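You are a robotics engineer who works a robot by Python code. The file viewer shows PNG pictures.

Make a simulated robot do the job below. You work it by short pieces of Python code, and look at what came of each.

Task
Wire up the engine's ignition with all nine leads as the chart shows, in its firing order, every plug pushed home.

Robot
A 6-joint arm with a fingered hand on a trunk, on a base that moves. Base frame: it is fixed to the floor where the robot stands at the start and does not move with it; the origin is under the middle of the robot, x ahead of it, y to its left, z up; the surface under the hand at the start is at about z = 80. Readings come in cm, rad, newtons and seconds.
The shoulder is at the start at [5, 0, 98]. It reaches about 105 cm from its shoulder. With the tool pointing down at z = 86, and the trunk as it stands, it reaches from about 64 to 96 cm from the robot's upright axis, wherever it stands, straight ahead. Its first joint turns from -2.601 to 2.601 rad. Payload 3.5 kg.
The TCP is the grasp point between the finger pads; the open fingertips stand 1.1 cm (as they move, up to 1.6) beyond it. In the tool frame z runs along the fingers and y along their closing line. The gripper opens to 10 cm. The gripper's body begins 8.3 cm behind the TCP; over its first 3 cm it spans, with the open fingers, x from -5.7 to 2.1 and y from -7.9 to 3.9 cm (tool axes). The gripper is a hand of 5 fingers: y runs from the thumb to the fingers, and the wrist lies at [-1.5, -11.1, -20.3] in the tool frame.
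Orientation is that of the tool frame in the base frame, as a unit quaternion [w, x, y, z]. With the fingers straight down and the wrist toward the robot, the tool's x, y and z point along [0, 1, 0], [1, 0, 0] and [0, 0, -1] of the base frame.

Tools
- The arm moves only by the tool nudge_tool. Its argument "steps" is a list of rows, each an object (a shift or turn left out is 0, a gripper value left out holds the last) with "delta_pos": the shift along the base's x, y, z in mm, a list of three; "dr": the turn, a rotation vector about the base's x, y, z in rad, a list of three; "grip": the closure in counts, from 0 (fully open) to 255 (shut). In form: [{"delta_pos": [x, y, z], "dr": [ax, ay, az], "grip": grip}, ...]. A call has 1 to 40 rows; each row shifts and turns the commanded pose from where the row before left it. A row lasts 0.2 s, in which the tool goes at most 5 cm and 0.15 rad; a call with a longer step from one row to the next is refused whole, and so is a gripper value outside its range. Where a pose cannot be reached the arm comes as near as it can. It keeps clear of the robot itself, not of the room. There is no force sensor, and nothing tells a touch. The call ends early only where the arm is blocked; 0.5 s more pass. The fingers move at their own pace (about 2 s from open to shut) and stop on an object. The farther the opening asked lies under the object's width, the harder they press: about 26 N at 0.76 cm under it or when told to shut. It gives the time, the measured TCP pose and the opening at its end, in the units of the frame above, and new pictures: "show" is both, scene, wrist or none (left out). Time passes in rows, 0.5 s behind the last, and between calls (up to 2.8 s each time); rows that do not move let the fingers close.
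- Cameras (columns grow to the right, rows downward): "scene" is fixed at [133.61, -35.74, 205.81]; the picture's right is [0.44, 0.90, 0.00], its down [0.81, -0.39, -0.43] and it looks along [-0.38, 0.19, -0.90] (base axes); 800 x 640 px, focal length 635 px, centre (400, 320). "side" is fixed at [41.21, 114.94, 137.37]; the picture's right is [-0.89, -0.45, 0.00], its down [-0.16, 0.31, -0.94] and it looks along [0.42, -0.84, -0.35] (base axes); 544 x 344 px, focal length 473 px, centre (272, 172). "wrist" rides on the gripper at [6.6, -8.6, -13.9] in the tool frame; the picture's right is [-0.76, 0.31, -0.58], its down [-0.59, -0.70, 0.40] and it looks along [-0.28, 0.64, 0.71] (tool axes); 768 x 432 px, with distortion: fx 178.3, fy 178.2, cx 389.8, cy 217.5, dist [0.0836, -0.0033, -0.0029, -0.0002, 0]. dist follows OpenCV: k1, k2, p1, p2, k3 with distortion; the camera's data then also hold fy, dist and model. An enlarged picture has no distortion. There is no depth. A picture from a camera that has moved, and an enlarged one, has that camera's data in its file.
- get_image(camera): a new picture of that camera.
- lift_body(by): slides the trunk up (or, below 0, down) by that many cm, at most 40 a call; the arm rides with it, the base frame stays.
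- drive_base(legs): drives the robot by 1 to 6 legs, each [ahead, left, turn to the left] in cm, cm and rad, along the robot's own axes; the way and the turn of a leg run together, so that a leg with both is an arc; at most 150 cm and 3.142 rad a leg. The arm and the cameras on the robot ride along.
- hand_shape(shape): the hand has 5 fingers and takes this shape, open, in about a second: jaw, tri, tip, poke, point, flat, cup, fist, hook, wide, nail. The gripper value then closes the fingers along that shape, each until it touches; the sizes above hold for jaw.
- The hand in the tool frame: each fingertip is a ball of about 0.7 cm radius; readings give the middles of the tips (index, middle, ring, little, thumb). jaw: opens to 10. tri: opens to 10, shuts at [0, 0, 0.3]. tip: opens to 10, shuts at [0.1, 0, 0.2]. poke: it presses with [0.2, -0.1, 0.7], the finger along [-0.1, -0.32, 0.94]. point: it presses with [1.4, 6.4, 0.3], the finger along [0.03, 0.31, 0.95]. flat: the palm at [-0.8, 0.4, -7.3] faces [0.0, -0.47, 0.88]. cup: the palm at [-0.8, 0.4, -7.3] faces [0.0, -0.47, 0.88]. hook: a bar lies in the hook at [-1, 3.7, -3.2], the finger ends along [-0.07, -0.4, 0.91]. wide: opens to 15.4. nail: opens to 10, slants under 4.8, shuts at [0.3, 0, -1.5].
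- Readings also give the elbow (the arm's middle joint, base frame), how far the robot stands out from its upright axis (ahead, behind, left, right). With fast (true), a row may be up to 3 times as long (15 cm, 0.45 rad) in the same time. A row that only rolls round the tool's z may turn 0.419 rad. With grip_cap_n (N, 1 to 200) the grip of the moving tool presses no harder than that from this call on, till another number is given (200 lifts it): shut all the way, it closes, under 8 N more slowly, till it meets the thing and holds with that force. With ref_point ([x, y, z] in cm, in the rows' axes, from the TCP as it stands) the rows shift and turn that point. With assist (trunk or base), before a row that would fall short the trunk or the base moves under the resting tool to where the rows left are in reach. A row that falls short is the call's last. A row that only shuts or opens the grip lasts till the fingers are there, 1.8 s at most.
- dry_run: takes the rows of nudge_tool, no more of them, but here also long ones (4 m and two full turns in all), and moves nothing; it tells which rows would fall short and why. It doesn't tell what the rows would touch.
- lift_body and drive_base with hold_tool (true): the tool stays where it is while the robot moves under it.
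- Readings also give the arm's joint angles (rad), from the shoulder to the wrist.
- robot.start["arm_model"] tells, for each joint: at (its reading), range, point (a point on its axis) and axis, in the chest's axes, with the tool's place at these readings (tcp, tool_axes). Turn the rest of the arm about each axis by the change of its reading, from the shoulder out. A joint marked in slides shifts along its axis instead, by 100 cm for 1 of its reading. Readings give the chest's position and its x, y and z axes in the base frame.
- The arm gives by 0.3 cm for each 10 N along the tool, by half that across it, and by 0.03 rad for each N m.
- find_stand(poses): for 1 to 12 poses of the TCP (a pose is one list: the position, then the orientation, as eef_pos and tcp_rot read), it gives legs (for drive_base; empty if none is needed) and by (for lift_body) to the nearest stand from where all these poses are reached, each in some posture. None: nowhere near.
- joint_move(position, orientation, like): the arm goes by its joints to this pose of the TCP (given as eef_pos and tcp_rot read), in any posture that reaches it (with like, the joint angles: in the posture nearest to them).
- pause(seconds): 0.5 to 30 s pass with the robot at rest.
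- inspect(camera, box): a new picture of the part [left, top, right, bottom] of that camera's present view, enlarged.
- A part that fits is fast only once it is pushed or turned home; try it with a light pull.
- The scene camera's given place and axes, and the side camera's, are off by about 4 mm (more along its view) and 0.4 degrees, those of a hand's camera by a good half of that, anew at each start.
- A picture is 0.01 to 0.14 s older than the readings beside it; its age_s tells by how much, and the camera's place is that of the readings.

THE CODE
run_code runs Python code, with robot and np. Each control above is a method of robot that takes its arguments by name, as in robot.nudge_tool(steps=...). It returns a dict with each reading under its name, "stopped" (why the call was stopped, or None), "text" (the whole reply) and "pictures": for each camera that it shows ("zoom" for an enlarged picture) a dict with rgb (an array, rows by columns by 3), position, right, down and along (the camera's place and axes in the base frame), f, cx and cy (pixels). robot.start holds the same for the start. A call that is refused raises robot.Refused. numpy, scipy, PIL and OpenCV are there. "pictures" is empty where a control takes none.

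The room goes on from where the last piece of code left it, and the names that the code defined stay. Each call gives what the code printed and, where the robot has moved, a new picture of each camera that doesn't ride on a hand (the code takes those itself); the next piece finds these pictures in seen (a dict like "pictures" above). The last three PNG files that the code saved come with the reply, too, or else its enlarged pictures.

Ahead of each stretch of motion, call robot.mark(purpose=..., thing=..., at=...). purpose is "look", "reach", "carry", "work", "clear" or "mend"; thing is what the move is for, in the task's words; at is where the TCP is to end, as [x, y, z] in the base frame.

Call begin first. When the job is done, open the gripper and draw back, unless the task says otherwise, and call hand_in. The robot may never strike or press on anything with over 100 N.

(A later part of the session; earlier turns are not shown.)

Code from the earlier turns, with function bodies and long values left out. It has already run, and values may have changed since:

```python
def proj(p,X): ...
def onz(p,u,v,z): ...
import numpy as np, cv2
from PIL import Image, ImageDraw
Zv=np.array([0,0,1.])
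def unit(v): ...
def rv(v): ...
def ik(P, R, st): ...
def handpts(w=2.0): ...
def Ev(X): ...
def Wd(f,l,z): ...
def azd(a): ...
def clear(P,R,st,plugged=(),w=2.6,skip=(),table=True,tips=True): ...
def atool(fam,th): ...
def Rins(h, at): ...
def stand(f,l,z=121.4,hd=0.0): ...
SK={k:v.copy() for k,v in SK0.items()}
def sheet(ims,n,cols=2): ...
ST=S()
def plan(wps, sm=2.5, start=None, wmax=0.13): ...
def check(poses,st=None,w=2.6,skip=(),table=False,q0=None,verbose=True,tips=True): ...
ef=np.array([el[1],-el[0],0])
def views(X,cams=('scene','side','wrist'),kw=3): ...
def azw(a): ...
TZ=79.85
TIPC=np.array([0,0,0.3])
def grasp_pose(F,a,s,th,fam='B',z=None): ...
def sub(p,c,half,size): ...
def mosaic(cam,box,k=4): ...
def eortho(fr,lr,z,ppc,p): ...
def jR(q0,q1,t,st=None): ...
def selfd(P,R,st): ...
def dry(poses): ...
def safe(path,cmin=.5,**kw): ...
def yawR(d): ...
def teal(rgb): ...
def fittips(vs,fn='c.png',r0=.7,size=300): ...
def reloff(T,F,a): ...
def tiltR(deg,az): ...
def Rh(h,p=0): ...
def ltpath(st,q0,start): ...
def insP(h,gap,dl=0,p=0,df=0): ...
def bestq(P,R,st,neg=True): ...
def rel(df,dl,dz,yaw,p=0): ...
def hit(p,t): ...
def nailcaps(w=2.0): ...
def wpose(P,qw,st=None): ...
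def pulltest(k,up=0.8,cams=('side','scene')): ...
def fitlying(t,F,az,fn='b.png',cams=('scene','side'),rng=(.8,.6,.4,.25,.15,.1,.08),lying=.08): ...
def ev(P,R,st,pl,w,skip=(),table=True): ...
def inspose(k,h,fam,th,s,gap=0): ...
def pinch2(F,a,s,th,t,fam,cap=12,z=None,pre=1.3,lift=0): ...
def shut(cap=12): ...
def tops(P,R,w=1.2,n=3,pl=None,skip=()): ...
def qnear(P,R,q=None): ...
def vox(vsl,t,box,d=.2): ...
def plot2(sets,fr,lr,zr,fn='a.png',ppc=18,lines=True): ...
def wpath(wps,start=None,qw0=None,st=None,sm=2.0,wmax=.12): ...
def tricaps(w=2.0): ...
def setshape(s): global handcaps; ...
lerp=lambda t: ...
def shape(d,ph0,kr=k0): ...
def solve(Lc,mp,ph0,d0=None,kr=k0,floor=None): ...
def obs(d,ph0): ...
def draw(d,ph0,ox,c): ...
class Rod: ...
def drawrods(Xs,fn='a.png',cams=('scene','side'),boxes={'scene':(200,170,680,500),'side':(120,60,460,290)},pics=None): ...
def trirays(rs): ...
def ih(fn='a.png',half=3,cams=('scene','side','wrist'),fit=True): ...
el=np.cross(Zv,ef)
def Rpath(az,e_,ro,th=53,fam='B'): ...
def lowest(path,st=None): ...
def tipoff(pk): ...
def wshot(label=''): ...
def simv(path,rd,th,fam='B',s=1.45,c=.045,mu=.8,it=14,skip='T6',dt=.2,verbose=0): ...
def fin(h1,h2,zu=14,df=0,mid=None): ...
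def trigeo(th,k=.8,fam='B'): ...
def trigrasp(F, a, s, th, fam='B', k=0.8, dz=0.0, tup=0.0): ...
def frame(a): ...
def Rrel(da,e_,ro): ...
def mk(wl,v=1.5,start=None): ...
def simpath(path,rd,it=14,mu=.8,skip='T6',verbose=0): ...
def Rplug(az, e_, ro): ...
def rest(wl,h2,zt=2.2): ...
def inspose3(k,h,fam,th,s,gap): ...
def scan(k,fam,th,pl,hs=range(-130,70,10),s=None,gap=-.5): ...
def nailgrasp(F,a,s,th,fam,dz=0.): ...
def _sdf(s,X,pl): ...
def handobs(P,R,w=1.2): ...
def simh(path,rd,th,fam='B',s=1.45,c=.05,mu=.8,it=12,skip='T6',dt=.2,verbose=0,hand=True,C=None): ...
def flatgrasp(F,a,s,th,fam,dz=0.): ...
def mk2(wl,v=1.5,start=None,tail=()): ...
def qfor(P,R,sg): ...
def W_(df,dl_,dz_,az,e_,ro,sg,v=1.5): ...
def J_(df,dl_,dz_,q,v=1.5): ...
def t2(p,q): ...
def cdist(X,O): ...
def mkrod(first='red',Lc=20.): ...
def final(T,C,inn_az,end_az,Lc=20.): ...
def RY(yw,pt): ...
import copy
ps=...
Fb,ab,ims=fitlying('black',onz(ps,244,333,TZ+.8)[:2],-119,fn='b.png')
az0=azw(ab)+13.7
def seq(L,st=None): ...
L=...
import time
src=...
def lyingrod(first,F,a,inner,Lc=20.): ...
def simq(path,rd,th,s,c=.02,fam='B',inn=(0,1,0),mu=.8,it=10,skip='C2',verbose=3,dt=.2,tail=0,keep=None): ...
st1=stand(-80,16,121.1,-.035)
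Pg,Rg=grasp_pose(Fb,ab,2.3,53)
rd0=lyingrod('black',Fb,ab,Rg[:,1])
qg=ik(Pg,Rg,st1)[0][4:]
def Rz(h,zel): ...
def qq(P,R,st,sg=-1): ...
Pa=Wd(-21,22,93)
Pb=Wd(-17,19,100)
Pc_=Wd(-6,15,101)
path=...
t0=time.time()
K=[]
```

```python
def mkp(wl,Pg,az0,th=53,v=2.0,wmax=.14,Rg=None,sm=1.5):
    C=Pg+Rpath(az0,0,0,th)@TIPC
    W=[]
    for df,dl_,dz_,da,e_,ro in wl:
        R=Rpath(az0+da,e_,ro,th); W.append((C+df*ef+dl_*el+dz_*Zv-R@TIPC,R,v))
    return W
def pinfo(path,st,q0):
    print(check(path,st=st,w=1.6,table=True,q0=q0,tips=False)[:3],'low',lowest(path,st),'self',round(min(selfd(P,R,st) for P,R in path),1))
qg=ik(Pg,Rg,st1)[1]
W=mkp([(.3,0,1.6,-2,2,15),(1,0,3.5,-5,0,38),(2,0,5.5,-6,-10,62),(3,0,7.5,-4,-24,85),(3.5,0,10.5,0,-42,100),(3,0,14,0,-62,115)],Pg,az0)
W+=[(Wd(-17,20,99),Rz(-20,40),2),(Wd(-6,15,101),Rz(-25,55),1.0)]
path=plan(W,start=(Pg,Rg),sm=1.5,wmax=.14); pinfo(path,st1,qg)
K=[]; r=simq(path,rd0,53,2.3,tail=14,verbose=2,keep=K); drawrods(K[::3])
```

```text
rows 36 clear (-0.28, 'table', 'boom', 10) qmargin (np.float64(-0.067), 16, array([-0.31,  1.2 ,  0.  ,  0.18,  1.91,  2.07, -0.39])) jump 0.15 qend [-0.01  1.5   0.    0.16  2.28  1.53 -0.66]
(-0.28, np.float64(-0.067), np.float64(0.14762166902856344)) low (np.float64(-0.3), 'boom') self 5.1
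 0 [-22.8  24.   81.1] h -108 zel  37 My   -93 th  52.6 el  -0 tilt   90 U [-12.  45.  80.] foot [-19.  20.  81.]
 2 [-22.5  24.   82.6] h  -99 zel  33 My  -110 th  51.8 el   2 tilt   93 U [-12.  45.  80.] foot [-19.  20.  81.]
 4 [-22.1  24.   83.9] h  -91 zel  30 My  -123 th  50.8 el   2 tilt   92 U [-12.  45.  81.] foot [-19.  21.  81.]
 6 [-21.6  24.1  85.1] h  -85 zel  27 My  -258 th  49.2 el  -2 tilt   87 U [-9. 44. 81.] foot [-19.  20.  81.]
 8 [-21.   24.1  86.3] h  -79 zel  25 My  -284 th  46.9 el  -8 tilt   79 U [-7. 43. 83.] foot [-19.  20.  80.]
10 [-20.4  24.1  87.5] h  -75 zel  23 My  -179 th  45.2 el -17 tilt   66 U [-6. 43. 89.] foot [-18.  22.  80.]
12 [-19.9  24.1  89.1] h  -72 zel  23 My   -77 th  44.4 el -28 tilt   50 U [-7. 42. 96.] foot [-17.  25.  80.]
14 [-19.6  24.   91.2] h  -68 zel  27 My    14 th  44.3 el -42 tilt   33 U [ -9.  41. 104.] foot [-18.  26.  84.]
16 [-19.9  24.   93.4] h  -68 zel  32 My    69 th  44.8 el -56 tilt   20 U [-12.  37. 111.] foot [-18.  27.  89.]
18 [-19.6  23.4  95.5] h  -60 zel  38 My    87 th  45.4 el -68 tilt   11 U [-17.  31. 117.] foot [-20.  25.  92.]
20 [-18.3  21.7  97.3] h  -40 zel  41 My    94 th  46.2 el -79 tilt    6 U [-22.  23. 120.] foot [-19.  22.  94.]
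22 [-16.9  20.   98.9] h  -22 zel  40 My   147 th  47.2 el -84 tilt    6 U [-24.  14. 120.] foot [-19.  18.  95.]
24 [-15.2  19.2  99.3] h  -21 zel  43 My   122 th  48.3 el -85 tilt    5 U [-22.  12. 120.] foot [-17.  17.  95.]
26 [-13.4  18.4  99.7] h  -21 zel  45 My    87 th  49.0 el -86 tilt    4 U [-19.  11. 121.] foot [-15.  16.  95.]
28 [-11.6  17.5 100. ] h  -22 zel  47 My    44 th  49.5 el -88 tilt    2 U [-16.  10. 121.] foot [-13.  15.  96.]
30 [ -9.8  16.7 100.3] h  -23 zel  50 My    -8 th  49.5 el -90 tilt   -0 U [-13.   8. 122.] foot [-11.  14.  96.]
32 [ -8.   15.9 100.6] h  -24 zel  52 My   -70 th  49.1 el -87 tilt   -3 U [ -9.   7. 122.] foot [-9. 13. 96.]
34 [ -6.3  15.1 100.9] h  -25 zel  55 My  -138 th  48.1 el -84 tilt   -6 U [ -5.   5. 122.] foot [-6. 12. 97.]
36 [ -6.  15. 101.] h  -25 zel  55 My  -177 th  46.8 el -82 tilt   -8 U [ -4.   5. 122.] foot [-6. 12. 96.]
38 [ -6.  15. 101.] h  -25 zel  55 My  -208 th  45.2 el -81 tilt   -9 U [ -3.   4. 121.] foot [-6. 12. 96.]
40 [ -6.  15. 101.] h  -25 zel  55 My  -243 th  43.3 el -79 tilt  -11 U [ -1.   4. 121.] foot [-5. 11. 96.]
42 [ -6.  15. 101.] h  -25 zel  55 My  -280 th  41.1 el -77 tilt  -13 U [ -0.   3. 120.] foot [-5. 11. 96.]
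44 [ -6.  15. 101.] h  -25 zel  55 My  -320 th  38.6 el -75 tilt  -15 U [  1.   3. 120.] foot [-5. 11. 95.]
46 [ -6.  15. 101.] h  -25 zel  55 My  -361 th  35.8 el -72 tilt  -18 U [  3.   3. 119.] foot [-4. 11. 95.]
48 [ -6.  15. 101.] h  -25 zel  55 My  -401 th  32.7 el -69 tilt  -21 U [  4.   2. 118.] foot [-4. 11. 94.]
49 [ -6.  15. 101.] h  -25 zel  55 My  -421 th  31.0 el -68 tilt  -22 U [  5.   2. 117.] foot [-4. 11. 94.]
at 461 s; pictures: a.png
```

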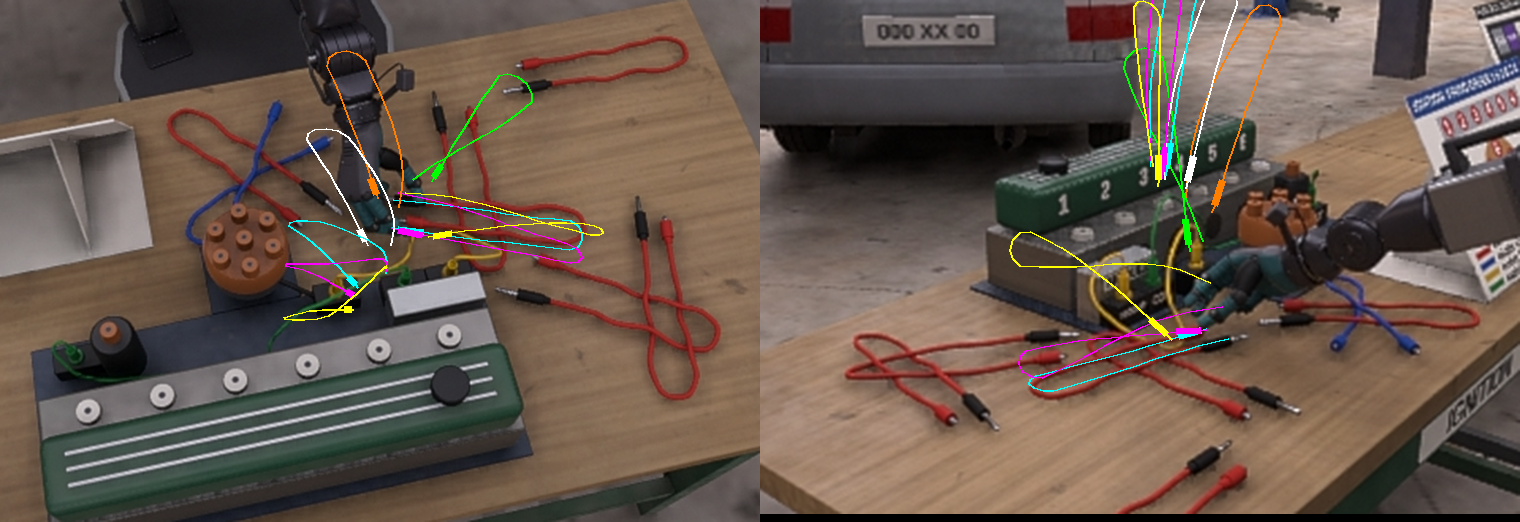

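```python
st1=stand(-82,18,121.1,-.035); qg=ik(Pg,Rg,st1)[1]
def standup(Pg,Rg,az0):
    W=mkp([(.3,0,1.8,0,0,15),(1,0,4.2,0,-3,40),(2,0,6.6,2,-12,65),(3,0,8.8,6,-25,88),(3.5,0,12,10,-40,106),(3,0,15.5,12,-55,125)],Pg,az0)
    W+=[(Wd(-18.5,21.5,100),Rz(-22,24),2),(Wd(-11,18,103),Rz(-25,29),.8),(Wd(-3,14.5,103),Rz(-28,40),.8)]
    return plan(W,start=(Pg,Rg),sm=1.5,wmax=.14)
path=standup(Pg,Rg,az0); pinfo(path,st1,qg)
K=[]; r=simq(path,rd0,53,2.3,tail=14,verbose=3,keep=K); drawrods(K[::3])
for c in(.01,.04): print(c); simq(path,rd0,53,2.3,c=c,tail=14,verbose=8)
```

```text
rows 46 clear (0.63, 'table', 'boom', 9) qmargin (np.float64(-0.019), 17, array([-0.27,  1.22,  0.  ,  0.17,  1.84,  2.03, -0.29])) jump 0.14 qend [ 0.    1.48  0.    0.18  2.1   1.43 -0.44]
(0.63, np.float64(-0.019), np.float64(0.13555931064603977)) low (np.float64(0.6), 'boom') self 5.1
 0 [-22.8  24.   81.2] h -107 zel  38 My  -105 th  52.6 el  -1 tilt   89 U [-12.  45.  80.] foot [-19.  20.  81.]
 3 [-22.4  24.   83.6] h  -91 zel  34 My  -212 th  50.4 el   0 tilt   90 U [-12.  45.  80.] foot [-19.  20.  81.]
 6 [-21.7  24.   85.8] h  -78 zel  29 My  -302 th  47.3 el  -3 tilt   86 U [-11.  45.  81.] foot [-19.  20.  81.]
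 9 [-20.8  24.   88. ] h  -68 zel  24 My  -222 th  44.1 el -13 tilt   72 U [-9. 44. 87.] foot [-19.  22.  80.]
12 [-20.   24.   90.3] h  -63 zel  21 My   -49 th  42.8 el -28 tilt   49 U [-10.  44.  97.] foot [-18.  26.  81.]
15 [-19.7  24.   93.8] h  -61 zel  24 My   135 th  43.7 el -47 tilt   30 U [-14.  42. 108.] foot [-19.  27.  88.]
18 [-19.8  23.6  97. ] h  -56 zel  28 My   223 th  46.0 el -63 tilt   20 U [-21.  36. 116.] foot [-17.  27.  92.]
21 [-18.8  22.1  99.2] h  -31 zel  26 My   308 th  49.4 el -68 tilt   22 U [-32.  27. 117.] foot [-16.  28.  97.]
24 [-17.2  20.9 100.5] h  -22 zel  25 My   320 th  53.3 el -63 tilt   27 U [-33.  22. 116.] foot [-15.  28. 100.]
27 [-15.2  20.  101.3] h  -23 zel  26 My   329 th  57.2 el -60 tilt   30 U [-32.  21. 116.] foot [-12.  27. 101.]
30 [-13.2  19.  102.1] h  -24 zel  28 My   337 th  61.3 el -58 tilt   32 U [-31.  21. 117.] foot [-10.  25. 102.]
33 [-11.2  18.1 102.9] h  -25 zel  29 My   315 th  65.1 el -55 tilt   35 U [-29.  20. 117.] foot [ -8.  24. 103.]
36 [ -9.   17.1 103. ] h  -26 zel  32 My   288 th  68.7 el -54 tilt   36 U [-26.  20. 118.] foot [ -5.  23. 103.]
39 [ -6.8  16.2 103. ] h  -26 zel  35 My   216 th  71.7 el -54 tilt   36 U [-23.  20. 119.] foot [ -3.  21. 103.]
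42 [ -4.6  15.2 103. ] h  -27 zel  38 My   127 th  73.5 el -55 tilt   35 U [-20.  19. 119.] foot [ -1.  20. 103.]
45 [ -3.   14.5 103. ] h  -28 zel  40 My    83 th  74.6 el -56 tilt   34 U [-18.  18. 120.] foot [  1.  20. 103.]
48 [ -3.   14.5 103. ] h  -28 zel  40 My    40 th  75.3 el -55 tilt   35 U [-18.  18. 120.] foot [  1.  20. 103.]
51 [ -3.   14.5 103. ] h  -28 zel  40 My    18 th  75.6 el -55 tilt   35 U [-18.  18. 120.] foot [  1.  19. 103.]
54 [ -3.   14.5 103. ] h  -28 zel  40 My     9 th  75.7 el -54 tilt   36 U [-18.  18. 120.] foot [  1.  19. 103.]
57 [ -3.   14.5 103. ] h  -28 zel  40 My     5 th  75.8 el -54 tilt   36 U [-18.  18. 120.] foot [  1.  19. 103.]
59 [ -3.   14.5 103. ] h  -28 zel  40 My     4 th  75.8 el -54 tilt   36 U [-18.  18. 120.] foot [  1.  19. 103.]
0.01
 0 [-22.8  24.   81.2] h -107 zel  38 My  -105 th  52.8 el  -1 tilt   89 U [-12.  45.  80.] foot [-19.  20.  81.]
 8 [-21.1  24.   87.3] h  -71 zel  25 My  -272 th  48.7 el -10 tilt   77 U [-10.  45.  85.] foot [-19.  21.  80.]
16 [-19.9  24.   95. ] h  -63 zel  25 My   267 th  49.1 el -51 tilt   30 U [-18.  42. 109.] foot [-20.  29.  87.]
24 [-17.2  20.9 100.5] h  -22 zel  25 My   375 th  54.8 el -61 tilt   29 U [-31.  31. 115.] foot [-15.  28.  95.]
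32 [-11.8  18.4 102.7] h  -24 zel  28 My   300 th  60.1 el -59 tilt   31 U [-25.  28. 119.] foot [-10.  27.  98.]
40 [ -6.1  15.9 103. ] h  -27 zel  36 My   244 th  64.4 el -62 tilt   28 U [-17.  25. 121.] foot [-4. 25. 99.]
48 [ -3.   14.5 103. ] h  -28 zel  40 My   206 th  67.9 el -62 tilt   28 U [-13.  24. 121.] foot [-0. 22. 99.]
56 [ -3.   14.5 103. ] h  -28 zel  40 My   175 th  70.9 el -59 tilt   31 U [-14.  24. 121.] foot [-0. 21. 99.]
59 [ -3.   14.5 103. ] h  -28 zel  40 My   166 th  71.9 el -58 tilt   32 U [-14.  25. 121.] foot [-0. 21. 99.]
0.04
 0 [-22.8  24.   81.2] h -107 zel  38 My  -105 th  52.2 el  -1 tilt   89 U [-12.  45.  80.] foot [-19.  20.  81.]
 8 [-21.1  24.   87.3] h  -71 zel  25 My  -274 th  38.6 el  -6 tilt   81 U [-8. 43. 84.] foot [-19.  20.  80.]
16 [-19.9  24.   95. ] h  -63 zel  25 My     9 th  32.4 el -55 tilt   14 U [ -9.  35. 113.] foot [-18.  26.  90.]
24 [-17.2  20.9 100.5] h  -22 zel  25 My   354 th  43.0 el -75 tilt   15 U [-31.  20. 119.] foot [-17.  22.  97.]
32 [-11.8  18.4 102.7] h  -24 zel  28 My   176 th  58.7 el -61 tilt   29 U [-26.  20. 121.] foot [-13.  20.  98.]
40 [ -6.1  15.9 103. ] h  -27 zel  36 My     6 th  62.7 el -63 tilt   27 U [-16.  17. 124.] foot [ -8.  19. 100.]
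48 [ -3.   14.5 103. ] h  -28 zel  40 My   -15 th  62.5 el -67 tilt   23 U [-12.  15. 125.] foot [ -5.  17. 100.]
56 [ -3.   14.5 103. ] h  -28 zel  40 My   -31 th  60.7 el -69 tilt   21 U [-12.  13. 125.] foot [ -5.  19. 101.]
59 [ -3.   14.5 103. ] h  -28 zel  40 My    -5 th  60.4 el -70 tilt   20 U [-12.  12. 125.] foot [ -5.  19. 101.]
at 461 s; pictures: a.png
```

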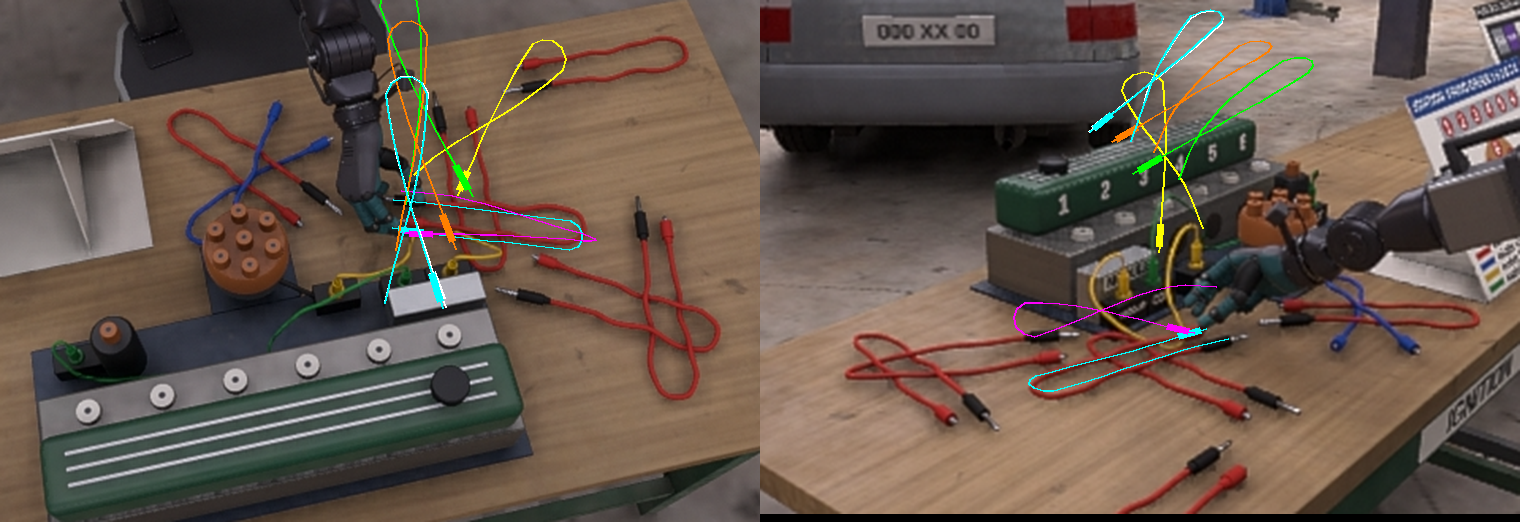

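```python
setshape('tri')
c=ST.P+ST.R@np.array([2,-5,-11.]); vs=views(c,('scene','side')); 
ims=[]
for p in vs:
    q=sub(p,c,11,700); im=Image.fromarray(np.clip(255*(q['rgb']/255.)**.6,0,255).astype(np.uint8)); d=ImageDraw.Draw(im)
    hp,hr,hn=handpts(4.0)
    for X,r_,n in zip(hp,hr,hn):
        if n in('cam','fln','plm'):
            Y=ST.P+ST.R@X; u,v=proj(q,Y)[0]; rr=r_*q['f']/((Y-q['position'])@q['along']); d.ellipse([u-rr,v-rr,u+rr,v+rr],outline={'cam':(255,255,0),'fln':(255,0,255),'plm':(0,255,0)}[n])
    ims.append(im)
sheet(ims,'a.png',2); setshape('tip')
p1=mosaic('scene',(500,170,660,250),k=5); Image.fromarray(p1['rgb']).save('b.png')
```

```text
at 461 s; pictures: a.png, b.png
```

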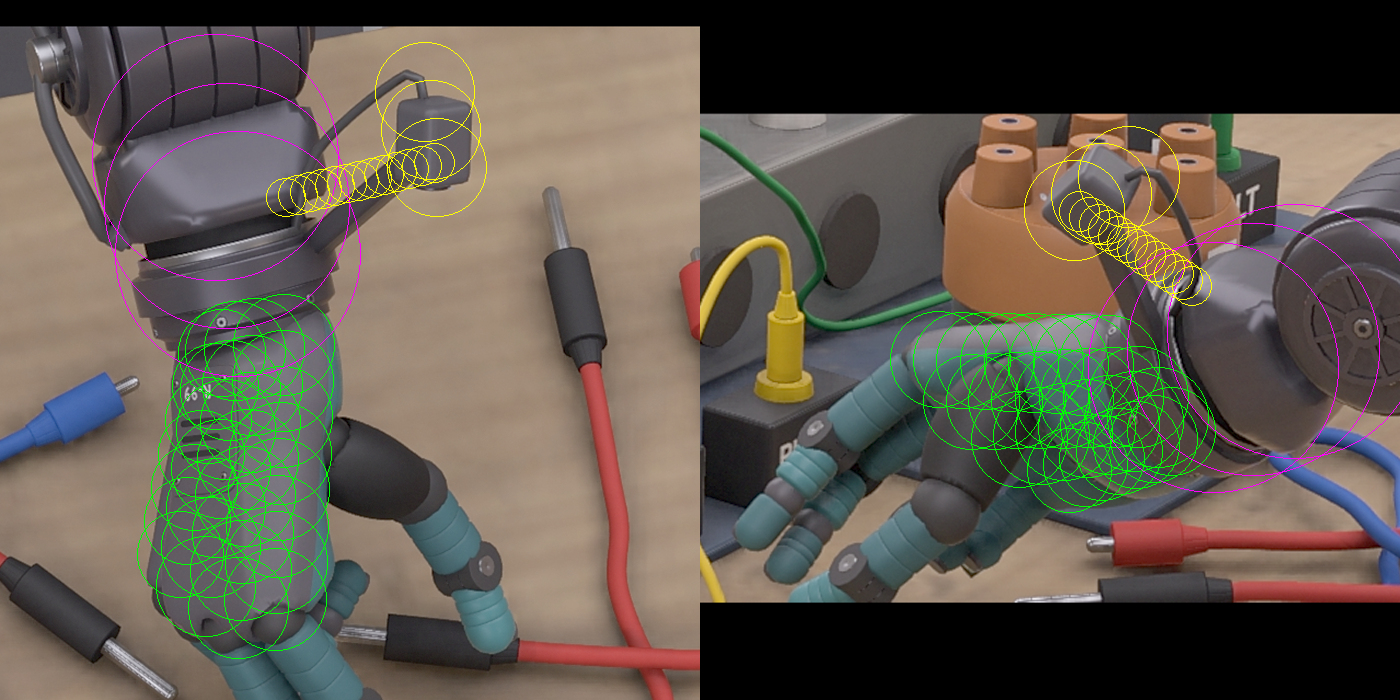

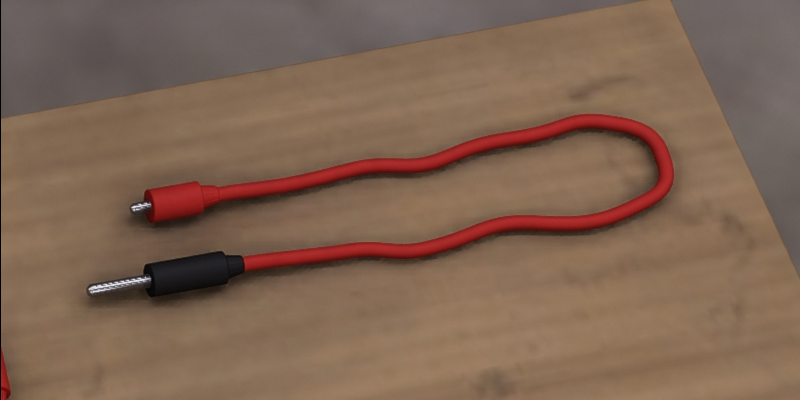

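```python
Fb,ab,ims=fitlying('black',onz(p1,148,280,TZ+.8)[:2],-103,fn='b.png')
Fr,ar,ims=fitlying('red',onz(p1,148,206,TZ+.8)[:2],-103,fn='c.png')
az0=azw(ab)+13.7
for u,v in [(245,263),(410,251),(510,222),(600,222),(665,175),(590,121),(420,165),(220,192)]: print(Ev(onz(p1,u,v,80.2))[0].round(1),end=' ')
st1=stand(-86,6,121.1,-.035)
Pg,Rg=grasp_pose(Fb,ab,2.3,53); rd0=lyingrod('black',Fb,ab,-Rg[:,1]); print(rd0.info())
qg=ik(Pg,Rg,st1)[1]; print(qg)
def standup(Pg,Rg,az0):
    W=mkp([(0,0,1.6,0,0,15),(-.5,0,3.6,0,-2,42),(-1,0,5.6,0,-8,70),(-1,0,7.5,0,-22,92),(0,0,10.5,0,-40,106),(2,-1,14,0,-58,122)],Pg,az0)
    W+=[(Wd(-30,42,99),Rz(0,26),2),(Wd(-22,24,104),Rz(5,33),1.6),(Wd(-14,4,105),Rz(12,44),1.6)]
    return plan(W,start=(Pg,Rg),sm=1.5,wmax=.14)
path=standup(Pg,Rg,az0); pinfo(path,st1,qg)
K=[]; r=simq(path,rd0,53,2.3,inn=(0,-1,0),tail=14,verbose=3,keep=K,skip='C6'); drawrods(K[::3])
```

```text
black [72.937 26.611 80.592] E [-37.374  44.543  80.592] az eng -89.4 el -0.4 [('scene', 58, 0.023), ('side', 43, 0.021)]
red [69.345 28.772 80.64 ] E [-41.372  45.803  80.64 ] az eng -90.6 el 0.6 [('scene', 39, 0.024), ('side', 34, 0.018)]
[-37.6  49.3  80.2] [-36.6  57.1  80.2] [-37.1  62.2  80.2] [-36.2  66.4  80.2] [-38.1  70.3  80.2] [-41.8  67.9  80.2] [-41.1  59.2  80.2] [-41.7  49.4  80.2] ('free plug F', [-41.9, 45.7, 80.6], 'az', -89, 'el', 3, 'top', [-41.9, 44.7, 80.7], 'M', [-75.0, 0.0, 0.0])
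[-0.839  1.174  0.     0.214  2.141  1.601 -2.233]
rows 52 clear (-0.81, 'table', 'cam', 8) qmargin (np.float64(-0.337), 17, array([-0.81,  1.24,  0.  ,  0.28,  2.  ,  2.34, -0.27])) jump 0.14 qend [ 0.11  1.51  0.    0.02  2.34  0.83 -1.06]
(-0.81, np.float64(-0.337), np.float64(0.14207305108117807)) low (np.float64(-2.9), 'boom') self 4.5
 0 [-37.4  47.1  81.1] h  -87 zel  37 My   -91 th  52.6 el  -0 tilt   90 U [-40.  71.  80.] foot [-42.  45.  81.]
 3 [-37.7  47.1  83.2] h  -71 zel  34 My   -95 th  51.4 el   0 tilt   90 U [-40.  71.  81.] foot [-42.  45.  81.]
 6 [-38.2  47.1  84.8] h  -59 zel  26 My   -57 th  50.6 el  -2 tilt   88 U [-41.  71.  81.] foot [-42.  45.  81.]
 9 [-38.6  47.1  86.5] h  -53 zel  18 My   -84 th  49.8 el  -9 tilt   79 U [-38.  70.  82.] foot [-42.  44.  81.]
12 [-38.5  47.1  88.3] h  -51 zel  17 My     2 th  49.1 el -22 tilt   60 U [-36.  70.  85.] foot [-42.  45.  81.]
15 [-37.4  47.   91.4] h  -51 zel  23 My   129 th  50.2 el -42 tilt   39 U [-35.  70.  95.] foot [-38.  48.  80.]
18 [-35.4  45.9  94.8] h  -51 zel  31 My   233 th  52.5 el -59 tilt   25 U [-33.  66. 105.] foot [-34.  51.  84.]
21 [-32.6  43.9  97. ] h  -24 zel  31 My   367 th  56.4 el -64 tilt   24 U [-42.  60. 111.] foot [-34.  49.  88.]
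24 [-29.9  41.6  99. ] h   -1 zel  26 My   430 th  61.2 el -57 tilt   33 U [-46.  54. 111.] foot [-33.  47.  89.]
27 [-28.   37.5 100.2] h    1 zel  28 My   418 th  66.4 el -53 tilt   37 U [-44.  50. 111.] foot [-31.  40.  90.]
30 [-26.1  33.3 101.4] h    3 zel  29 My   307 th  70.4 el -50 tilt   40 U [-42.  45. 112.] foot [-30.  36.  91.]
33 [-24.3  29.1 102.6] h    4 zel  31 My   196 th  73.1 el -49 tilt   41 U [-40.  41. 114.] foot [-28.  32.  93.]
36 [-22.4  24.9 103.7] h    5 zel  33 My   133 th  75.0 el -48 tilt   42 U [-38.  36. 116.] foot [-27.  27.  94.]
39 [-20.6  20.5 104.2] h    6 zel  35 My   108 th  76.4 el -49 tilt   41 U [-36.  31. 117.] foot [-25.  24.  94.]
42 [-18.9  16.1 104.4] h    8 zel  37 My    65 th  77.4 el -50 tilt   40 U [-34.  27. 118.] foot [-23.  20.  95.]
45 [-17.1  11.7 104.6] h    9 zel  40 My    40 th  77.9 el -52 tilt   38 U [-32.  22. 119.] foot [-22.  15.  96.]
48 [-15.3   7.3 104.8] h   11 zel  42 My    24 th  78.3 el -54 tilt   36 U [-30.  17. 120.] foot [-20.  10.  97.]
51 [-14.   4. 105.] h   12 zel  44 My    14 th  78.5 el -56 tilt   34 U [-28.  14. 120.] foot [-18.   7.  97.]
54 [-14.   4. 105.] h   12 zel  44 My     5 th  78.6 el -55 tilt   35 U [-28.  13. 120.] foot [-18.   7.  97.]
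57 [-14.   4. 105.] h   12 zel  44 My     1 th  78.6 el -55 tilt   35 U [-28.  13. 120.] foot [-18.   7.  97.]
60 [-14.   4. 105.] h   12 zel  44 My    -1 th  78.6 el -55 tilt   35 U [-28.  13. 120.] foot [-18.   7.  97.]
63 [-14.   4. 105.] h   12 zel  44 My    -1 th  78.6 el -55 tilt   35 U [-28.  13. 120.] foot [-18.   7.  97.]
65 [-14.   4. 105.] h   12 zel  44 My    -2 th  78.6 el -55 tilt   35 U [-28.  13. 120.] foot [-18.   7.  97.]
at 461 s; pictures: b.png, c.png, a.png
```

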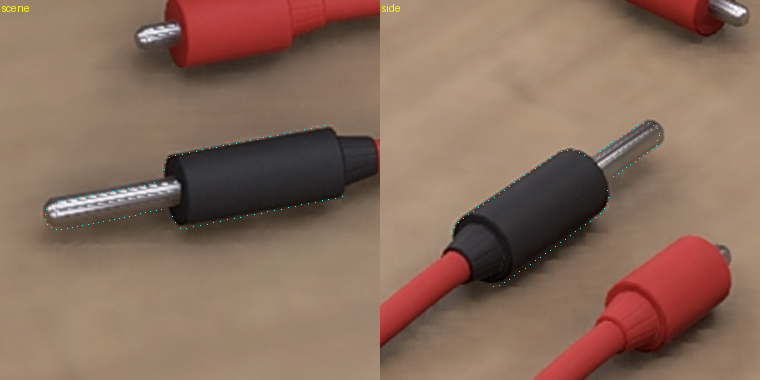

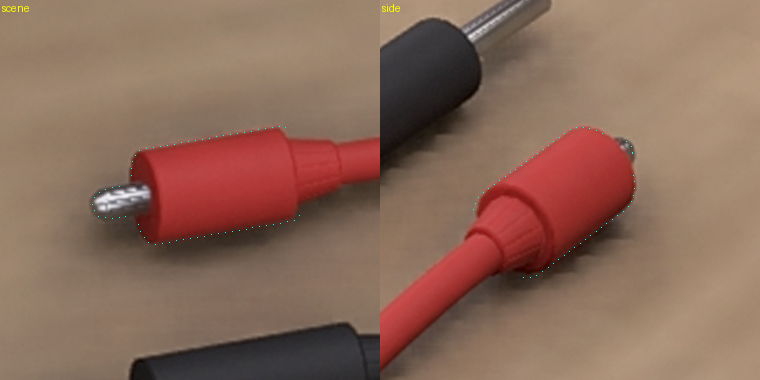

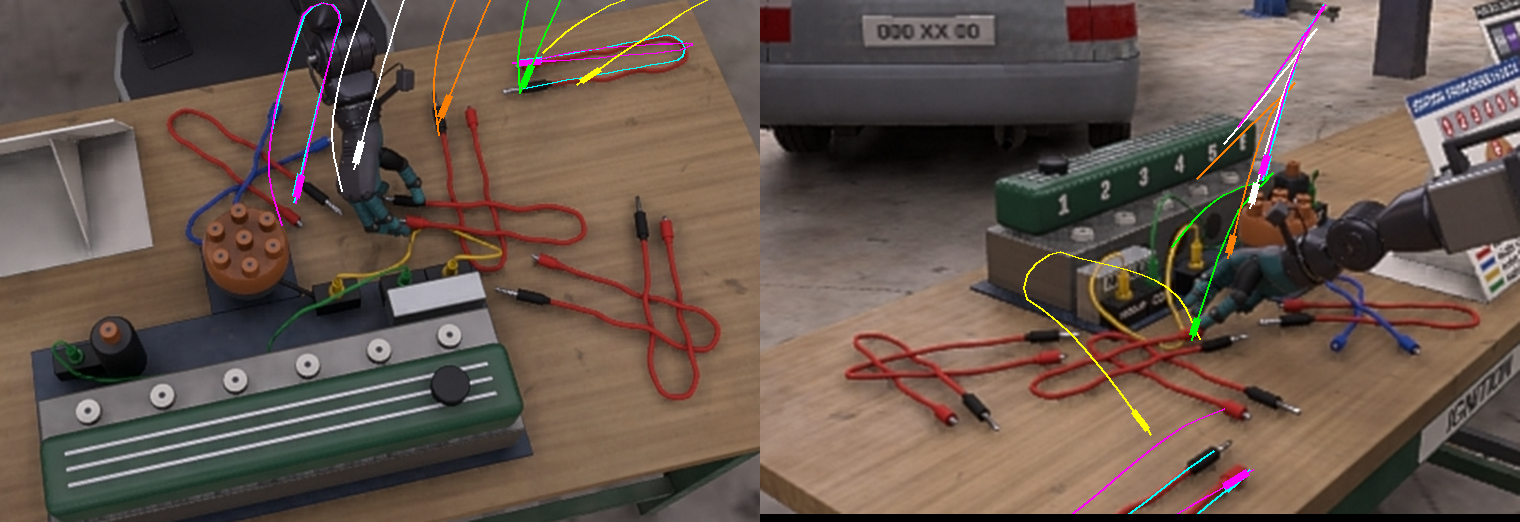

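```python
src='''
def mkp(wl,Pg,az0,th=53,v=2.0):
    C=Pg+Rpath(az0,0,0,th)@TIPC; W=[]
    for df,dl_,dz_,da,e_,ro in wl:
        R=Rpath(az0+da,e_,ro,th); W.append((C+df*ef+dl_*el+dz_*Zv-R@TIPC,R,v))
    return W
def pinfo(path,st,q0):
    print(check(path,st=st,w=1.6,table=True,q0=q0,tips=False)[:3],'low',lowest(path,st),'self',round(min(selfd(P,R,st) for P,R in path),1))
def Rz(h,zel,ty=0): return rv(azd(h)*np.radians(ty))@Rins(h,atool('B',zel))
def legs(rd,P,R):
    T=(rd.X-P)@R; print('   leg1',T[[1,3,5,7,10]].round(1).tolist(),'leg2',T[[15,18,20,22,24,25,26]].round(1).tolist())
'''
open('lib20.py','w').write(src); exec(src)
print(Rz(0,70,10)@atool('B',70)@el)
st1=stand(-87,6,121.1,-.035); qg=ik(Pg,Rg,st1)[1]
def standup(Pg,Rg,az0):
    W=mkp([(0,0,1.8,3,0,15),(0,0,4.4,10,-3,42),(0,0,6.8,18,-10,70),(1,0,8.8,26,-24,92),(3,0,12,31,-42,105),(6,-2,15.5,33,-60,118)],Pg,az0)
    W+=[(Wd(-24,41,100),Rz(25,29,8),2),(Wd(-12,27,106),Rz(22,36,10),1.6),(Wd(-6,0,106),Rz(22,48,10),1.6)]
    return plan(W,start=(Pg,Rg),sm=1.5,wmax=.14)
path=standup(Pg,Rg,az0); pinfo(path,st1,qg)
K=[]; th,lo,rd1=simq(path,rd0,53,2.3,inn=(0,-1,0),tail=14,verbose=3,keep=K,skip='C6'); drawrods(K[::3]); legs(rd1,*path[-1])
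path2=plan([(SK['C6']+Zv*8.5-azd(25)*1,Rz(25,69),1.6)],start=path[-1],wmax=.06); pinfo(path2,st1,ik(*path[-1],st1)[1])
th2,lo,rd2=simq(path2,rd1,th,2.3,inn=(0,-1,0),tail=30,verbose=6,skip='C6'); legs(rd2,*path2[-1])
```

```text
0.17364817766693033
rows 54 clear (0.95, 'table', 'thb', 0) qmargin (np.float64(0.0), 53, array([ 0.28,  1.58,  0.  ,  0.11,  2.86,  0.81, -1.61])) jump 0.17 qend [ 0.28  1.58  0.    0.11  2.86  0.81 -1.61]
(0.95, np.float64(0.0), np.float64(0.16558465858691074)) low (np.float64(-0.9), 'boom') self 5.8
 0 [-37.4  47.1  81.1] h  -87 zel  37 My   -95 th  52.6 el  -0 tilt   90 U [-40.  71.  80.] foot [-42.  45.  81.]
 3 [-37.5  47.1  83.6] h  -66 zel  34 My  -157 th  51.0 el  -0 tilt   90 U [-41.  71.  81.] foot [-42.  45.  81.]
 6 [-37.6  47.   85.7] h  -47 zel  28 My  -207 th  48.7 el  -3 tilt   87 U [-41.  70.  81.] foot [-42.  44.  81.]
 9 [-37.5  47.   87.6] h  -34 zel  20 My  -187 th  46.2 el  -9 tilt   78 U [-42.  70.  82.] foot [-42.  43.  81.]
12 [-36.6  47.   89.6] h  -24 zel  19 My   -32 th  45.2 el -24 tilt   56 U [-43.  69.  88.] foot [-38.  45.  80.]
15 [-34.3  46.6  93.2] h  -19 zel  26 My    87 th  45.8 el -46 tilt   32 U [-42.  68.  98.] foot [-35.  50.  80.]
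18 [-30.7  44.5  96.7] h  -11 zel  34 My   146 th  47.3 el -66 tilt   16 U [-38.  62. 110.] foot [-32.  49.  88.]
21 [-26.5  42.3  98.8] h   15 zel  33 My   222 th  49.8 el -74 tilt   16 U [-38.  51. 116.] foot [-30.  45.  92.]
24 [-22.8  39.6 100.6] h   30 zel  29 My   373 th  53.5 el -66 tilt   23 U [-38.  40. 117.] foot [-26.  40.  94.]
27 [-19.8  36.1 102.1] h   29 zel  31 My   337 th  57.9 el -63 tilt   26 U [-35.  37. 119.] foot [-23.  38.  96.]
30 [-16.9  32.7 103.6] h   29 zel  33 My   332 th  61.8 el -61 tilt   28 U [-33.  34. 120.] foot [-21.  36.  97.]
33 [-13.9  29.2 105.1] h   29 zel  34 My   380 th  66.3 el -59 tilt   31 U [-31.  33. 120.] foot [-18.  32.  97.]
36 [-11.6  25.3 106. ] h   30 zel  36 My   303 th  70.2 el -56 tilt   33 U [-28.  29. 121.] foot [-16.  27.  98.]
39 [-10.6  20.7 106. ] h   30 zel  38 My   216 th  73.0 el -55 tilt   34 U [-27.  25. 121.] foot [-16.  23.  98.]
42 [ -9.6  16.  106. ] h   31 zel  40 My   158 th  75.1 el -55 tilt   35 U [-25.  20. 122.] foot [-14.  18.  98.]
45 [ -8.5  11.3 106. ] h   31 zel  42 My    98 th  76.5 el -56 tilt   34 U [-23.  16. 123.] foot [-13.  13.  99.]
48 [ -7.5   6.7 106. ] h   32 zel  44 My    59 th  77.4 el -57 tilt   33 U [-22.  11. 123.] foot [-12.   8.  99.]
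51 [ -6.4   2.  106. ] h   33 zel  46 My    36 th  77.9 el -58 tilt   32 U [-20.   7. 123.] foot [-11.   4.  99.]
54 [ -6.  -0. 106.] h   33 zel  47 My    20 th  78.2 el -58 tilt   31 U [-20.   5. 124.] foot [-10.   2.  99.]
57 [ -6.  -0. 106.] h   33 zel  47 My     9 th  78.3 el -58 tilt   32 U [-20.   5. 124.] foot [-10.   2.  99.]
60 [ -6.  -0. 106.] h   33 zel  47 My     4 th  78.4 el -58 tilt   32 U [-20.   5. 124.] foot [-10.   2. 100.]
63 [ -6.  -0. 106.] h   33 zel  47 My     1 th  78.4 el -58 tilt   32 U [-20.   5. 124.] foot [-10.   2. 100.]
66 [ -6.  -0. 106.] h   33 zel  47 My     0 th  78.4 el -58 tilt   32 U [-20.   4. 124.] foot [-10.   2. 100.]
67 [ -6.  -0. 106.] h   33 zel  47 My    -0 th  78.4 el -58 tilt   32 U [-20.   4. 124.] foot [-10.   2. 100.]
   leg1 [[0.4, 0.0, -1.9], [1.3, -0.9, -6.1], [2.0, -2.6, -10.1], [2.4, -4.9, -13.9], [3.0, -8.9, -19.3]] leg2 [[1.8, -12.6, -16.9], [-0.2, -9.4, -11.4], [-1.7, -7.4, -7.7], [-3.3, -5.5, -4.0], [-5.0, -3.6, -0.4], [-6.3, -2.2, 2.4], [-6.7, -1.8, 3.2]]
rows 18 clear (5.08, 'cover', 'idx', 17) qmargin (np.float64(-0.012), 5, array([ 0.37,  1.56,  0.  ,  0.15,  2.87,  0.83, -1.78])) jump 0.04 qend [ 0.52  1.51  0.    0.24  2.82  0.84 -2.07]
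(5.08, np.float64(-0.012), np.float64(0.03540705105071984)) low (np.float64(20.6), 'lit') self 6.6
 0 [ -5.9  -0.3 105.9] h   33 zel  47 My     6 th  78.5 el -58 tilt   31 U [-19.   4. 124.] foot [-10.   2.  99.]
 6 [ -4.1  -8.3 103.2] h   32 zel  55 My    -1 th  78.6 el -66 tilt   23 U [-16.  -2. 122.] foot [-8. -7. 97.]
12 [ -2.2 -17.  100.2] h   29 zel  64 My    -3 th  78.5 el -75 tilt   15 U [-12. -10. 120.] foot [ -5. -15.  95.]
18 [ -0.9 -22.4  98.4] h   25 zel  69 My     1 th  78.5 el -80 tilt   10 U [ -9. -14. 118.] foot [ -3. -20.  93.]
24 [ -0.9 -22.4  98.4] h   25 zel  69 My    -5 th  78.5 el -80 tilt   10 U [ -9. -14. 118.] foot [ -3. -20.  93.]
30 [ -0.9 -22.4  98.4] h   25 zel  69 My    -7 th  78.3 el -81 tilt    9 U [ -9. -14. 118.] foot [ -3. -20.  93.]
36 [ -0.9 -22.4  98.4] h   25 zel  69 My    -6 th  78.2 el -81 tilt    9 U [ -9. -14. 118.] foot [ -3. -20.  93.]
42 [ -0.9 -22.4  98.4] h   25 zel  69 My    -6 th  78.0 el -81 tilt    9 U [ -9. -14. 118.] foot [ -3. -20.  94.]
47 [ -0.9 -22.4  98.4] h   25 zel  69 My    -5 th  77.9 el -81 tilt    9 U [ -9. -14. 118.] foot [ -3. -20.  94.]
   leg1 [[0.5, 0.0, -1.9], [1.4, -0.7, -6.1], [2.2, -2.1, -10.3], [2.9, -4.0, -14.2], [3.9, -7.2, -20.0]] leg2 [[3.1, -11.2, -17.9], [1.7, -8.6, -12.0], [0.6, -7.0, -7.9], [-0.5, -5.6, -3.9], [-1.6, -4.2, 0.2], [-2.4, -3.1, 3.3], [-2.6, -2.8, 4.1]]
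at 461 s; pictures: a.png
```

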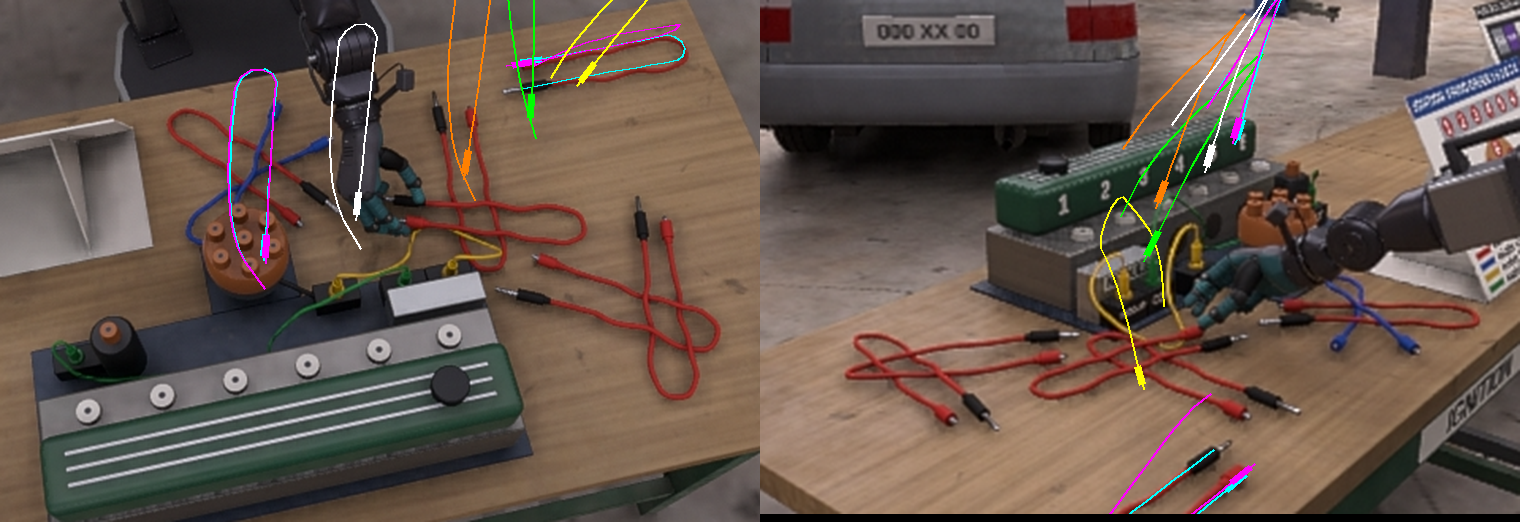

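```python
src='''
def jtab(path,st,step=4):
    for i in list(range(0,len(path),step))+[len(path)-1]:
        P,R=path[i]; qs=ik(P,R,st); print(i,Ev(P)[0].round(0),'q4 %.2f'%qs[0][3],qs[0][4:].round(2),qs[1][4:].round(2),'self %.1f'%selfd(P,R,st),clear(P,R,st,ST.plugged,w=1.6,tips=False))
def handobs(P,R,w=1.5):
    hp,hr,hn=handpts(w); m=(np.linalg.norm(hp-TIPC,axis=1)>2.6)&(hn!='cam')
    B=np.array([[2,-6.5,-13.3]])+np.linspace(0,1,8)[:,None]*np.array([[4.6,-2.6,-1.6]]); B=np.vstack([B+[0,0,d] for d in(-1.2,0,1.2)]+[[[6.8,-9.6,-15.3]]])
    return P+np.vstack([hp[m],B])@R.T,np.r_[hr[m],np.full(24,.7),1.6]
'''
open('lib21.py','w').write(src); exec(src)
st1=stand(-86,8,121.1,-.035); qg=ik(Pg,Rg,st1)[0]
def standup(Pg,Rg,az0):
    W=mkp([(0,0,1.8,3,0,15),(0,0,4.4,10,-3,42),(0,0,6.8,18,-10,70),(1,0,8.8,26,-24,92),(3,0,12,31,-42,104),(6,-2,15.5,33,-62,114)],Pg,az0)
    W+=[(Wd(-26,42,98),Rz(22,36,4),2),(Wd(-20,37,102),Rz(15,30,22),2),(Wd(-11,25,106),Rz(12,35,24),1.5),(Wd(-6,0,106),Rz(10,46,22),1.5)]
    return plan(W,start=(Pg,Rg),sm=1.5,wmax=.14)
path=standup(Pg,Rg,az0); jtab(path,st1)
K=[]; th,lo,rd1=simq(path,rd0,53,2.3,inn=(0,-1,0),tail=14,verbose=4,keep=K,skip='C6'); drawrods(K[::2]); legs(rd1,*path[-1])
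path2=plan([(SK['C6']+Zv*8.5-azd(20)*1,Rz(20,69),1.6)],start=path[-1],wmax=.06); jtab(path2,st1,8)
th2,lo,rd2=simq(path2,rd1,th,2.3,inn=(0,-1,0),tail=30,verbose=8,skip='C6'); legs(rd2,*path2[-1])
```

```text
0 [-37.  47.  81.] q4 0.19 [-1.04 -1.58  0.94] [ 2.1   1.58 -2.2 ] self 6.1 (0.94, 'table', 'thb')
4 [-38.  47.  84.] q4 0.16 [-1.43 -1.6   1.36] [ 1.71  1.6  -1.78] self 6.7 (2.09, 'table', 'cam')
8 [-38.  47.  87.] q4 0.16 [-1.73 -1.73  1.85] [ 1.42  1.73 -1.29] self 6.7 (2.1, 'table', 'cam')
12 [-37.  47.  89.] q4 0.17 [-1.76 -1.85  2.36] [ 1.38  1.85 -0.78] self 6.2 (4.71, 'table', 'fln')
16 [-33.  46.  94.] q4 0.15 [-1.45 -1.76  2.65] [ 1.69  1.76 -0.49] self 5.9 (11.95, 'table', 'boom')
20 [-29.  43.  97.] q4 0.08 [-1.19 -1.38  2.76] [ 1.95  1.38 -0.38] self 6.1 (16.1, 'table', 'lit')
24 [-23.  40. 100.] q4 0.03 [-1.   -1.02  2.81] [ 2.15  1.02 -0.33] self 6.2 (17.51, 'table', 'lit')
28 [-19.  35. 103.] q4 0.04 [-0.84 -0.94  2.78] [ 2.31  0.94 -0.36] self 6.2 (14.46, 'pMP', 'mid')
32 [-15.  31. 104.] q4 0.05 [-0.73 -0.92  2.63] [ 2.41  0.92 -0.52] self 6.4 (12.45, 'pMP', 'mid')
36 [-12.  26. 106.] q4 0.06 [-0.62 -0.91  2.47] [ 2.52  0.91 -0.67] self 6.6 (12.68, 'pMC', 'mid')
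40 [-10.  21. 106.] q4 0.07 [-0.53 -0.89  2.31] [ 2.62  0.89 -0.83] self 6.8 (12.57, 'pMC', 'rng')
44 [ -9.  15. 106.] q4 0.07 [-0.43 -0.89  2.15] [ 2.71  0.89 -1.  ] self 6.9 (12.28, 'pDP', 'rng')
48 [ -8.   9. 106.] q4 0.08 [-0.34 -0.89  1.99] [ 2.8   0.89 -1.16] self 7.0 (12.11, 'sT3', 'lit')
52 [ -7.   3. 106.] q4 0.10 [-0.26 -0.91  1.83] [ 2.88  0.91 -1.31] self 7.0 (12.17, 'sT6', 'lit')
55 [ -6.  -0. 106.] q4 0.12 [-0.22 -0.92  1.76] [ 2.92  0.92 -1.39] self 7.0 (12.43, 'sT6', 'lit')
 0 [-37.4  47.1  81.1] h  -87 zel  37 My   -94 th  52.6 el  -0 tilt   90 U [-40.  71.  80.] foot [-42.  45.  81.]
 4 [-37.5  47.1  84.2] h  -60 zel  33 My  -175 th  50.3 el  -1 tilt   89 U [-41.  71.  81.] foot [-42.  45.  81.]
 8 [-37.6  47.   86.9] h  -38 zel  23 My  -215 th  47.0 el  -6 tilt   82 U [-41.  70.  82.] foot [-42.  44.  81.]
12 [-36.7  47.   89.4] h  -25 zel  19 My   -43 th  45.0 el -23 tilt   57 U [-43.  69.  87.] foot [-40.  44.  80.]
16 [-33.4  46.1  94.2] h  -17 zel  30 My    70 th  45.7 el -52 tilt   25 U [-40.  67. 102.] foot [-35.  50.  82.]
20 [-28.6  43.3  97.2] h    8 zel  39 My   156 th  47.4 el -78 tilt    9 U [-37.  55. 115.] foot [-30.  47.  91.]
24 [-23.3  39.7  99.8] h   27 zel  32 My   337 th  51.9 el -69 tilt   19 U [-36.  39. 119.] foot [-27.  42.  95.]
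28 [-18.7  35.2 102.6] h   27 zel  28 My   379 th  57.6 el -57 tilt   30 U [-34.  31. 120.] foot [-22.  39.  98.]
32 [-15.2  30.7 104.1] h   28 zel  30 My   295 th  62.6 el -54 tilt   34 U [-30.  26. 122.] foot [-18.  35. 100.]
36 [-11.8  26.1 105.6] h   28 zel  31 My   216 th  66.8 el -51 tilt   37 U [-26.  24. 124.] foot [-15.  30. 101.]
40 [-10.1  20.6 106. ] h   29 zel  33 My   244 th  70.3 el -51 tilt   38 U [-24.  22. 124.] foot [-13.  26. 101.]
44 [ -9.   14.8 106. ] h   29 zel  36 My   189 th  74.0 el -50 tilt   40 U [-23.  18. 124.] foot [-13.  18.  99.]
48 [ -7.8   9.1 106. ] h   30 zel  38 My   109 th  76.2 el -50 tilt   39 U [-21.  13. 124.] foot [-13.  12.  99.]
52 [ -6.7   3.3 106. ] h   31 zel  40 My    55 th  77.4 el -51 tilt   38 U [-19.   7. 124.] foot [-11.   6. 100.]
56 [ -6.  -0. 106.] h   31 zel  42 My    27 th  78.0 el -52 tilt   38 U [-18.   4. 125.] foot [-10.   3. 100.]
60 [ -6.  -0. 106.] h   31 zel  42 My    11 th  78.2 el -52 tilt   38 U [-18.   4. 125.] foot [-10.   3. 100.]
64 [ -6.  -0. 106.] h   31 zel  42 My     5 th  78.4 el -52 tilt   38 U [-18.   4. 125.] foot [-10.   3. 100.]
68 [ -6.  -0. 106.] h   31 zel  42 My     2 th  78.4 el -52 tilt   38 U [-18.   4. 125.] foot [-10.   3. 100.]
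69 [ -6.  -0. 106.] h   31 zel  42 My     1 th  78.4 el -52 tilt   38 U [-18.   4. 125.] foot [-10.   3. 100.]
   leg1 [[0.4, -0.0, -1.9], [1.3, -0.8, -6.1], [2.0, -2.6, -10.1], [2.4, -5.0, -13.9], [2.9, -9.0, -19.1]] leg2 [[1.6, -12.7, -16.7], [-0.4, -9.3, -11.3], [-1.9, -7.2, -7.7], [-3.5, -5.0, -4.2], [-5.2, -2.9, -0.7], [-6.5, -1.3, 2.0], [-6.9, -0.9, 2.7]]
0 [ -6.  -0. 106.] q4 0.12 [-0.22 -0.92  1.75] [ 2.92  0.92 -1.4 ] self 7.0 (12.38, 'sT2', 'lit')
8 [ -3. -11. 102.] q4 0.18 [-0.28 -0.91  1.43] [ 2.87  0.91 -1.71] self 6.9 (9.69, 'cover', 'idx')
16 [ -1. -22.  99.] q4 0.24 [-0.38 -0.87  1.17] [ 2.76  0.87 -1.97] self 6.7 (5.33, 'cover', 'idx')
17 [ -1. -22.  98.] q4 0.24 [-0.38 -0.87  1.16] [ 2.76  0.87 -1.98] self 6.7 (5.21, 'cover', 'idx')
 0 [ -5.9  -0.3 105.9] h   31 zel  42 My     7 th  78.4 el -52 tilt   38 U [-18.   3. 125.] foot [-10.   3. 100.]
 8 [ -3.5 -11.2 102.2] h   30 zel  56 My    -2 th  78.5 el -66 tilt   23 U [-14.  -5. 122.] foot [-6. -9. 97.]
16 [ -1.  -22.   98.5] h   21 zel  69 My    -4 th  78.5 el -80 tilt   10 U [ -9. -13. 118.] foot [ -3. -19.  93.]
24 [ -1.  -22.3  98.4] h   20 zel  69 My    -7 th  78.3 el -81 tilt    9 U [ -8. -13. 118.] foot [ -3. -20.  93.]
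32 [ -1.  -22.3  98.4] h   20 zel  69 My    -6 th  78.1 el -81 tilt    9 U [ -8. -13. 118.] foot [ -3. -20.  93.]
40 [ -1.  -22.3  98.4] h   20 zel  69 My    -5 th  77.9 el -81 tilt    9 U [ -8. -14. 118.] foot [ -3. -20.  94.]
47 [ -1.  -22.3  98.4] h   20 zel  69 My    -5 th  77.8 el -81 tilt    9 U [ -8. -14. 119.] foot [ -3. -20.  94.]
   leg1 [[0.5, 0.0, -1.9], [1.4, -0.7, -6.1], [2.2, -2.0, -10.3], [2.9, -3.9, -14.3], [3.9, -7.0, -20.0]] leg2 [[3.2, -11.1, -18.0], [1.7, -8.4, -12.0], [0.7, -6.9, -8.0], [-0.4, -5.5, -3.9], [-1.5, -4.1, 0.1], [-2.4, -3.1, 3.2], [-2.6, -2.8, 4.1]]
at 461 s; pictures: a.png
```

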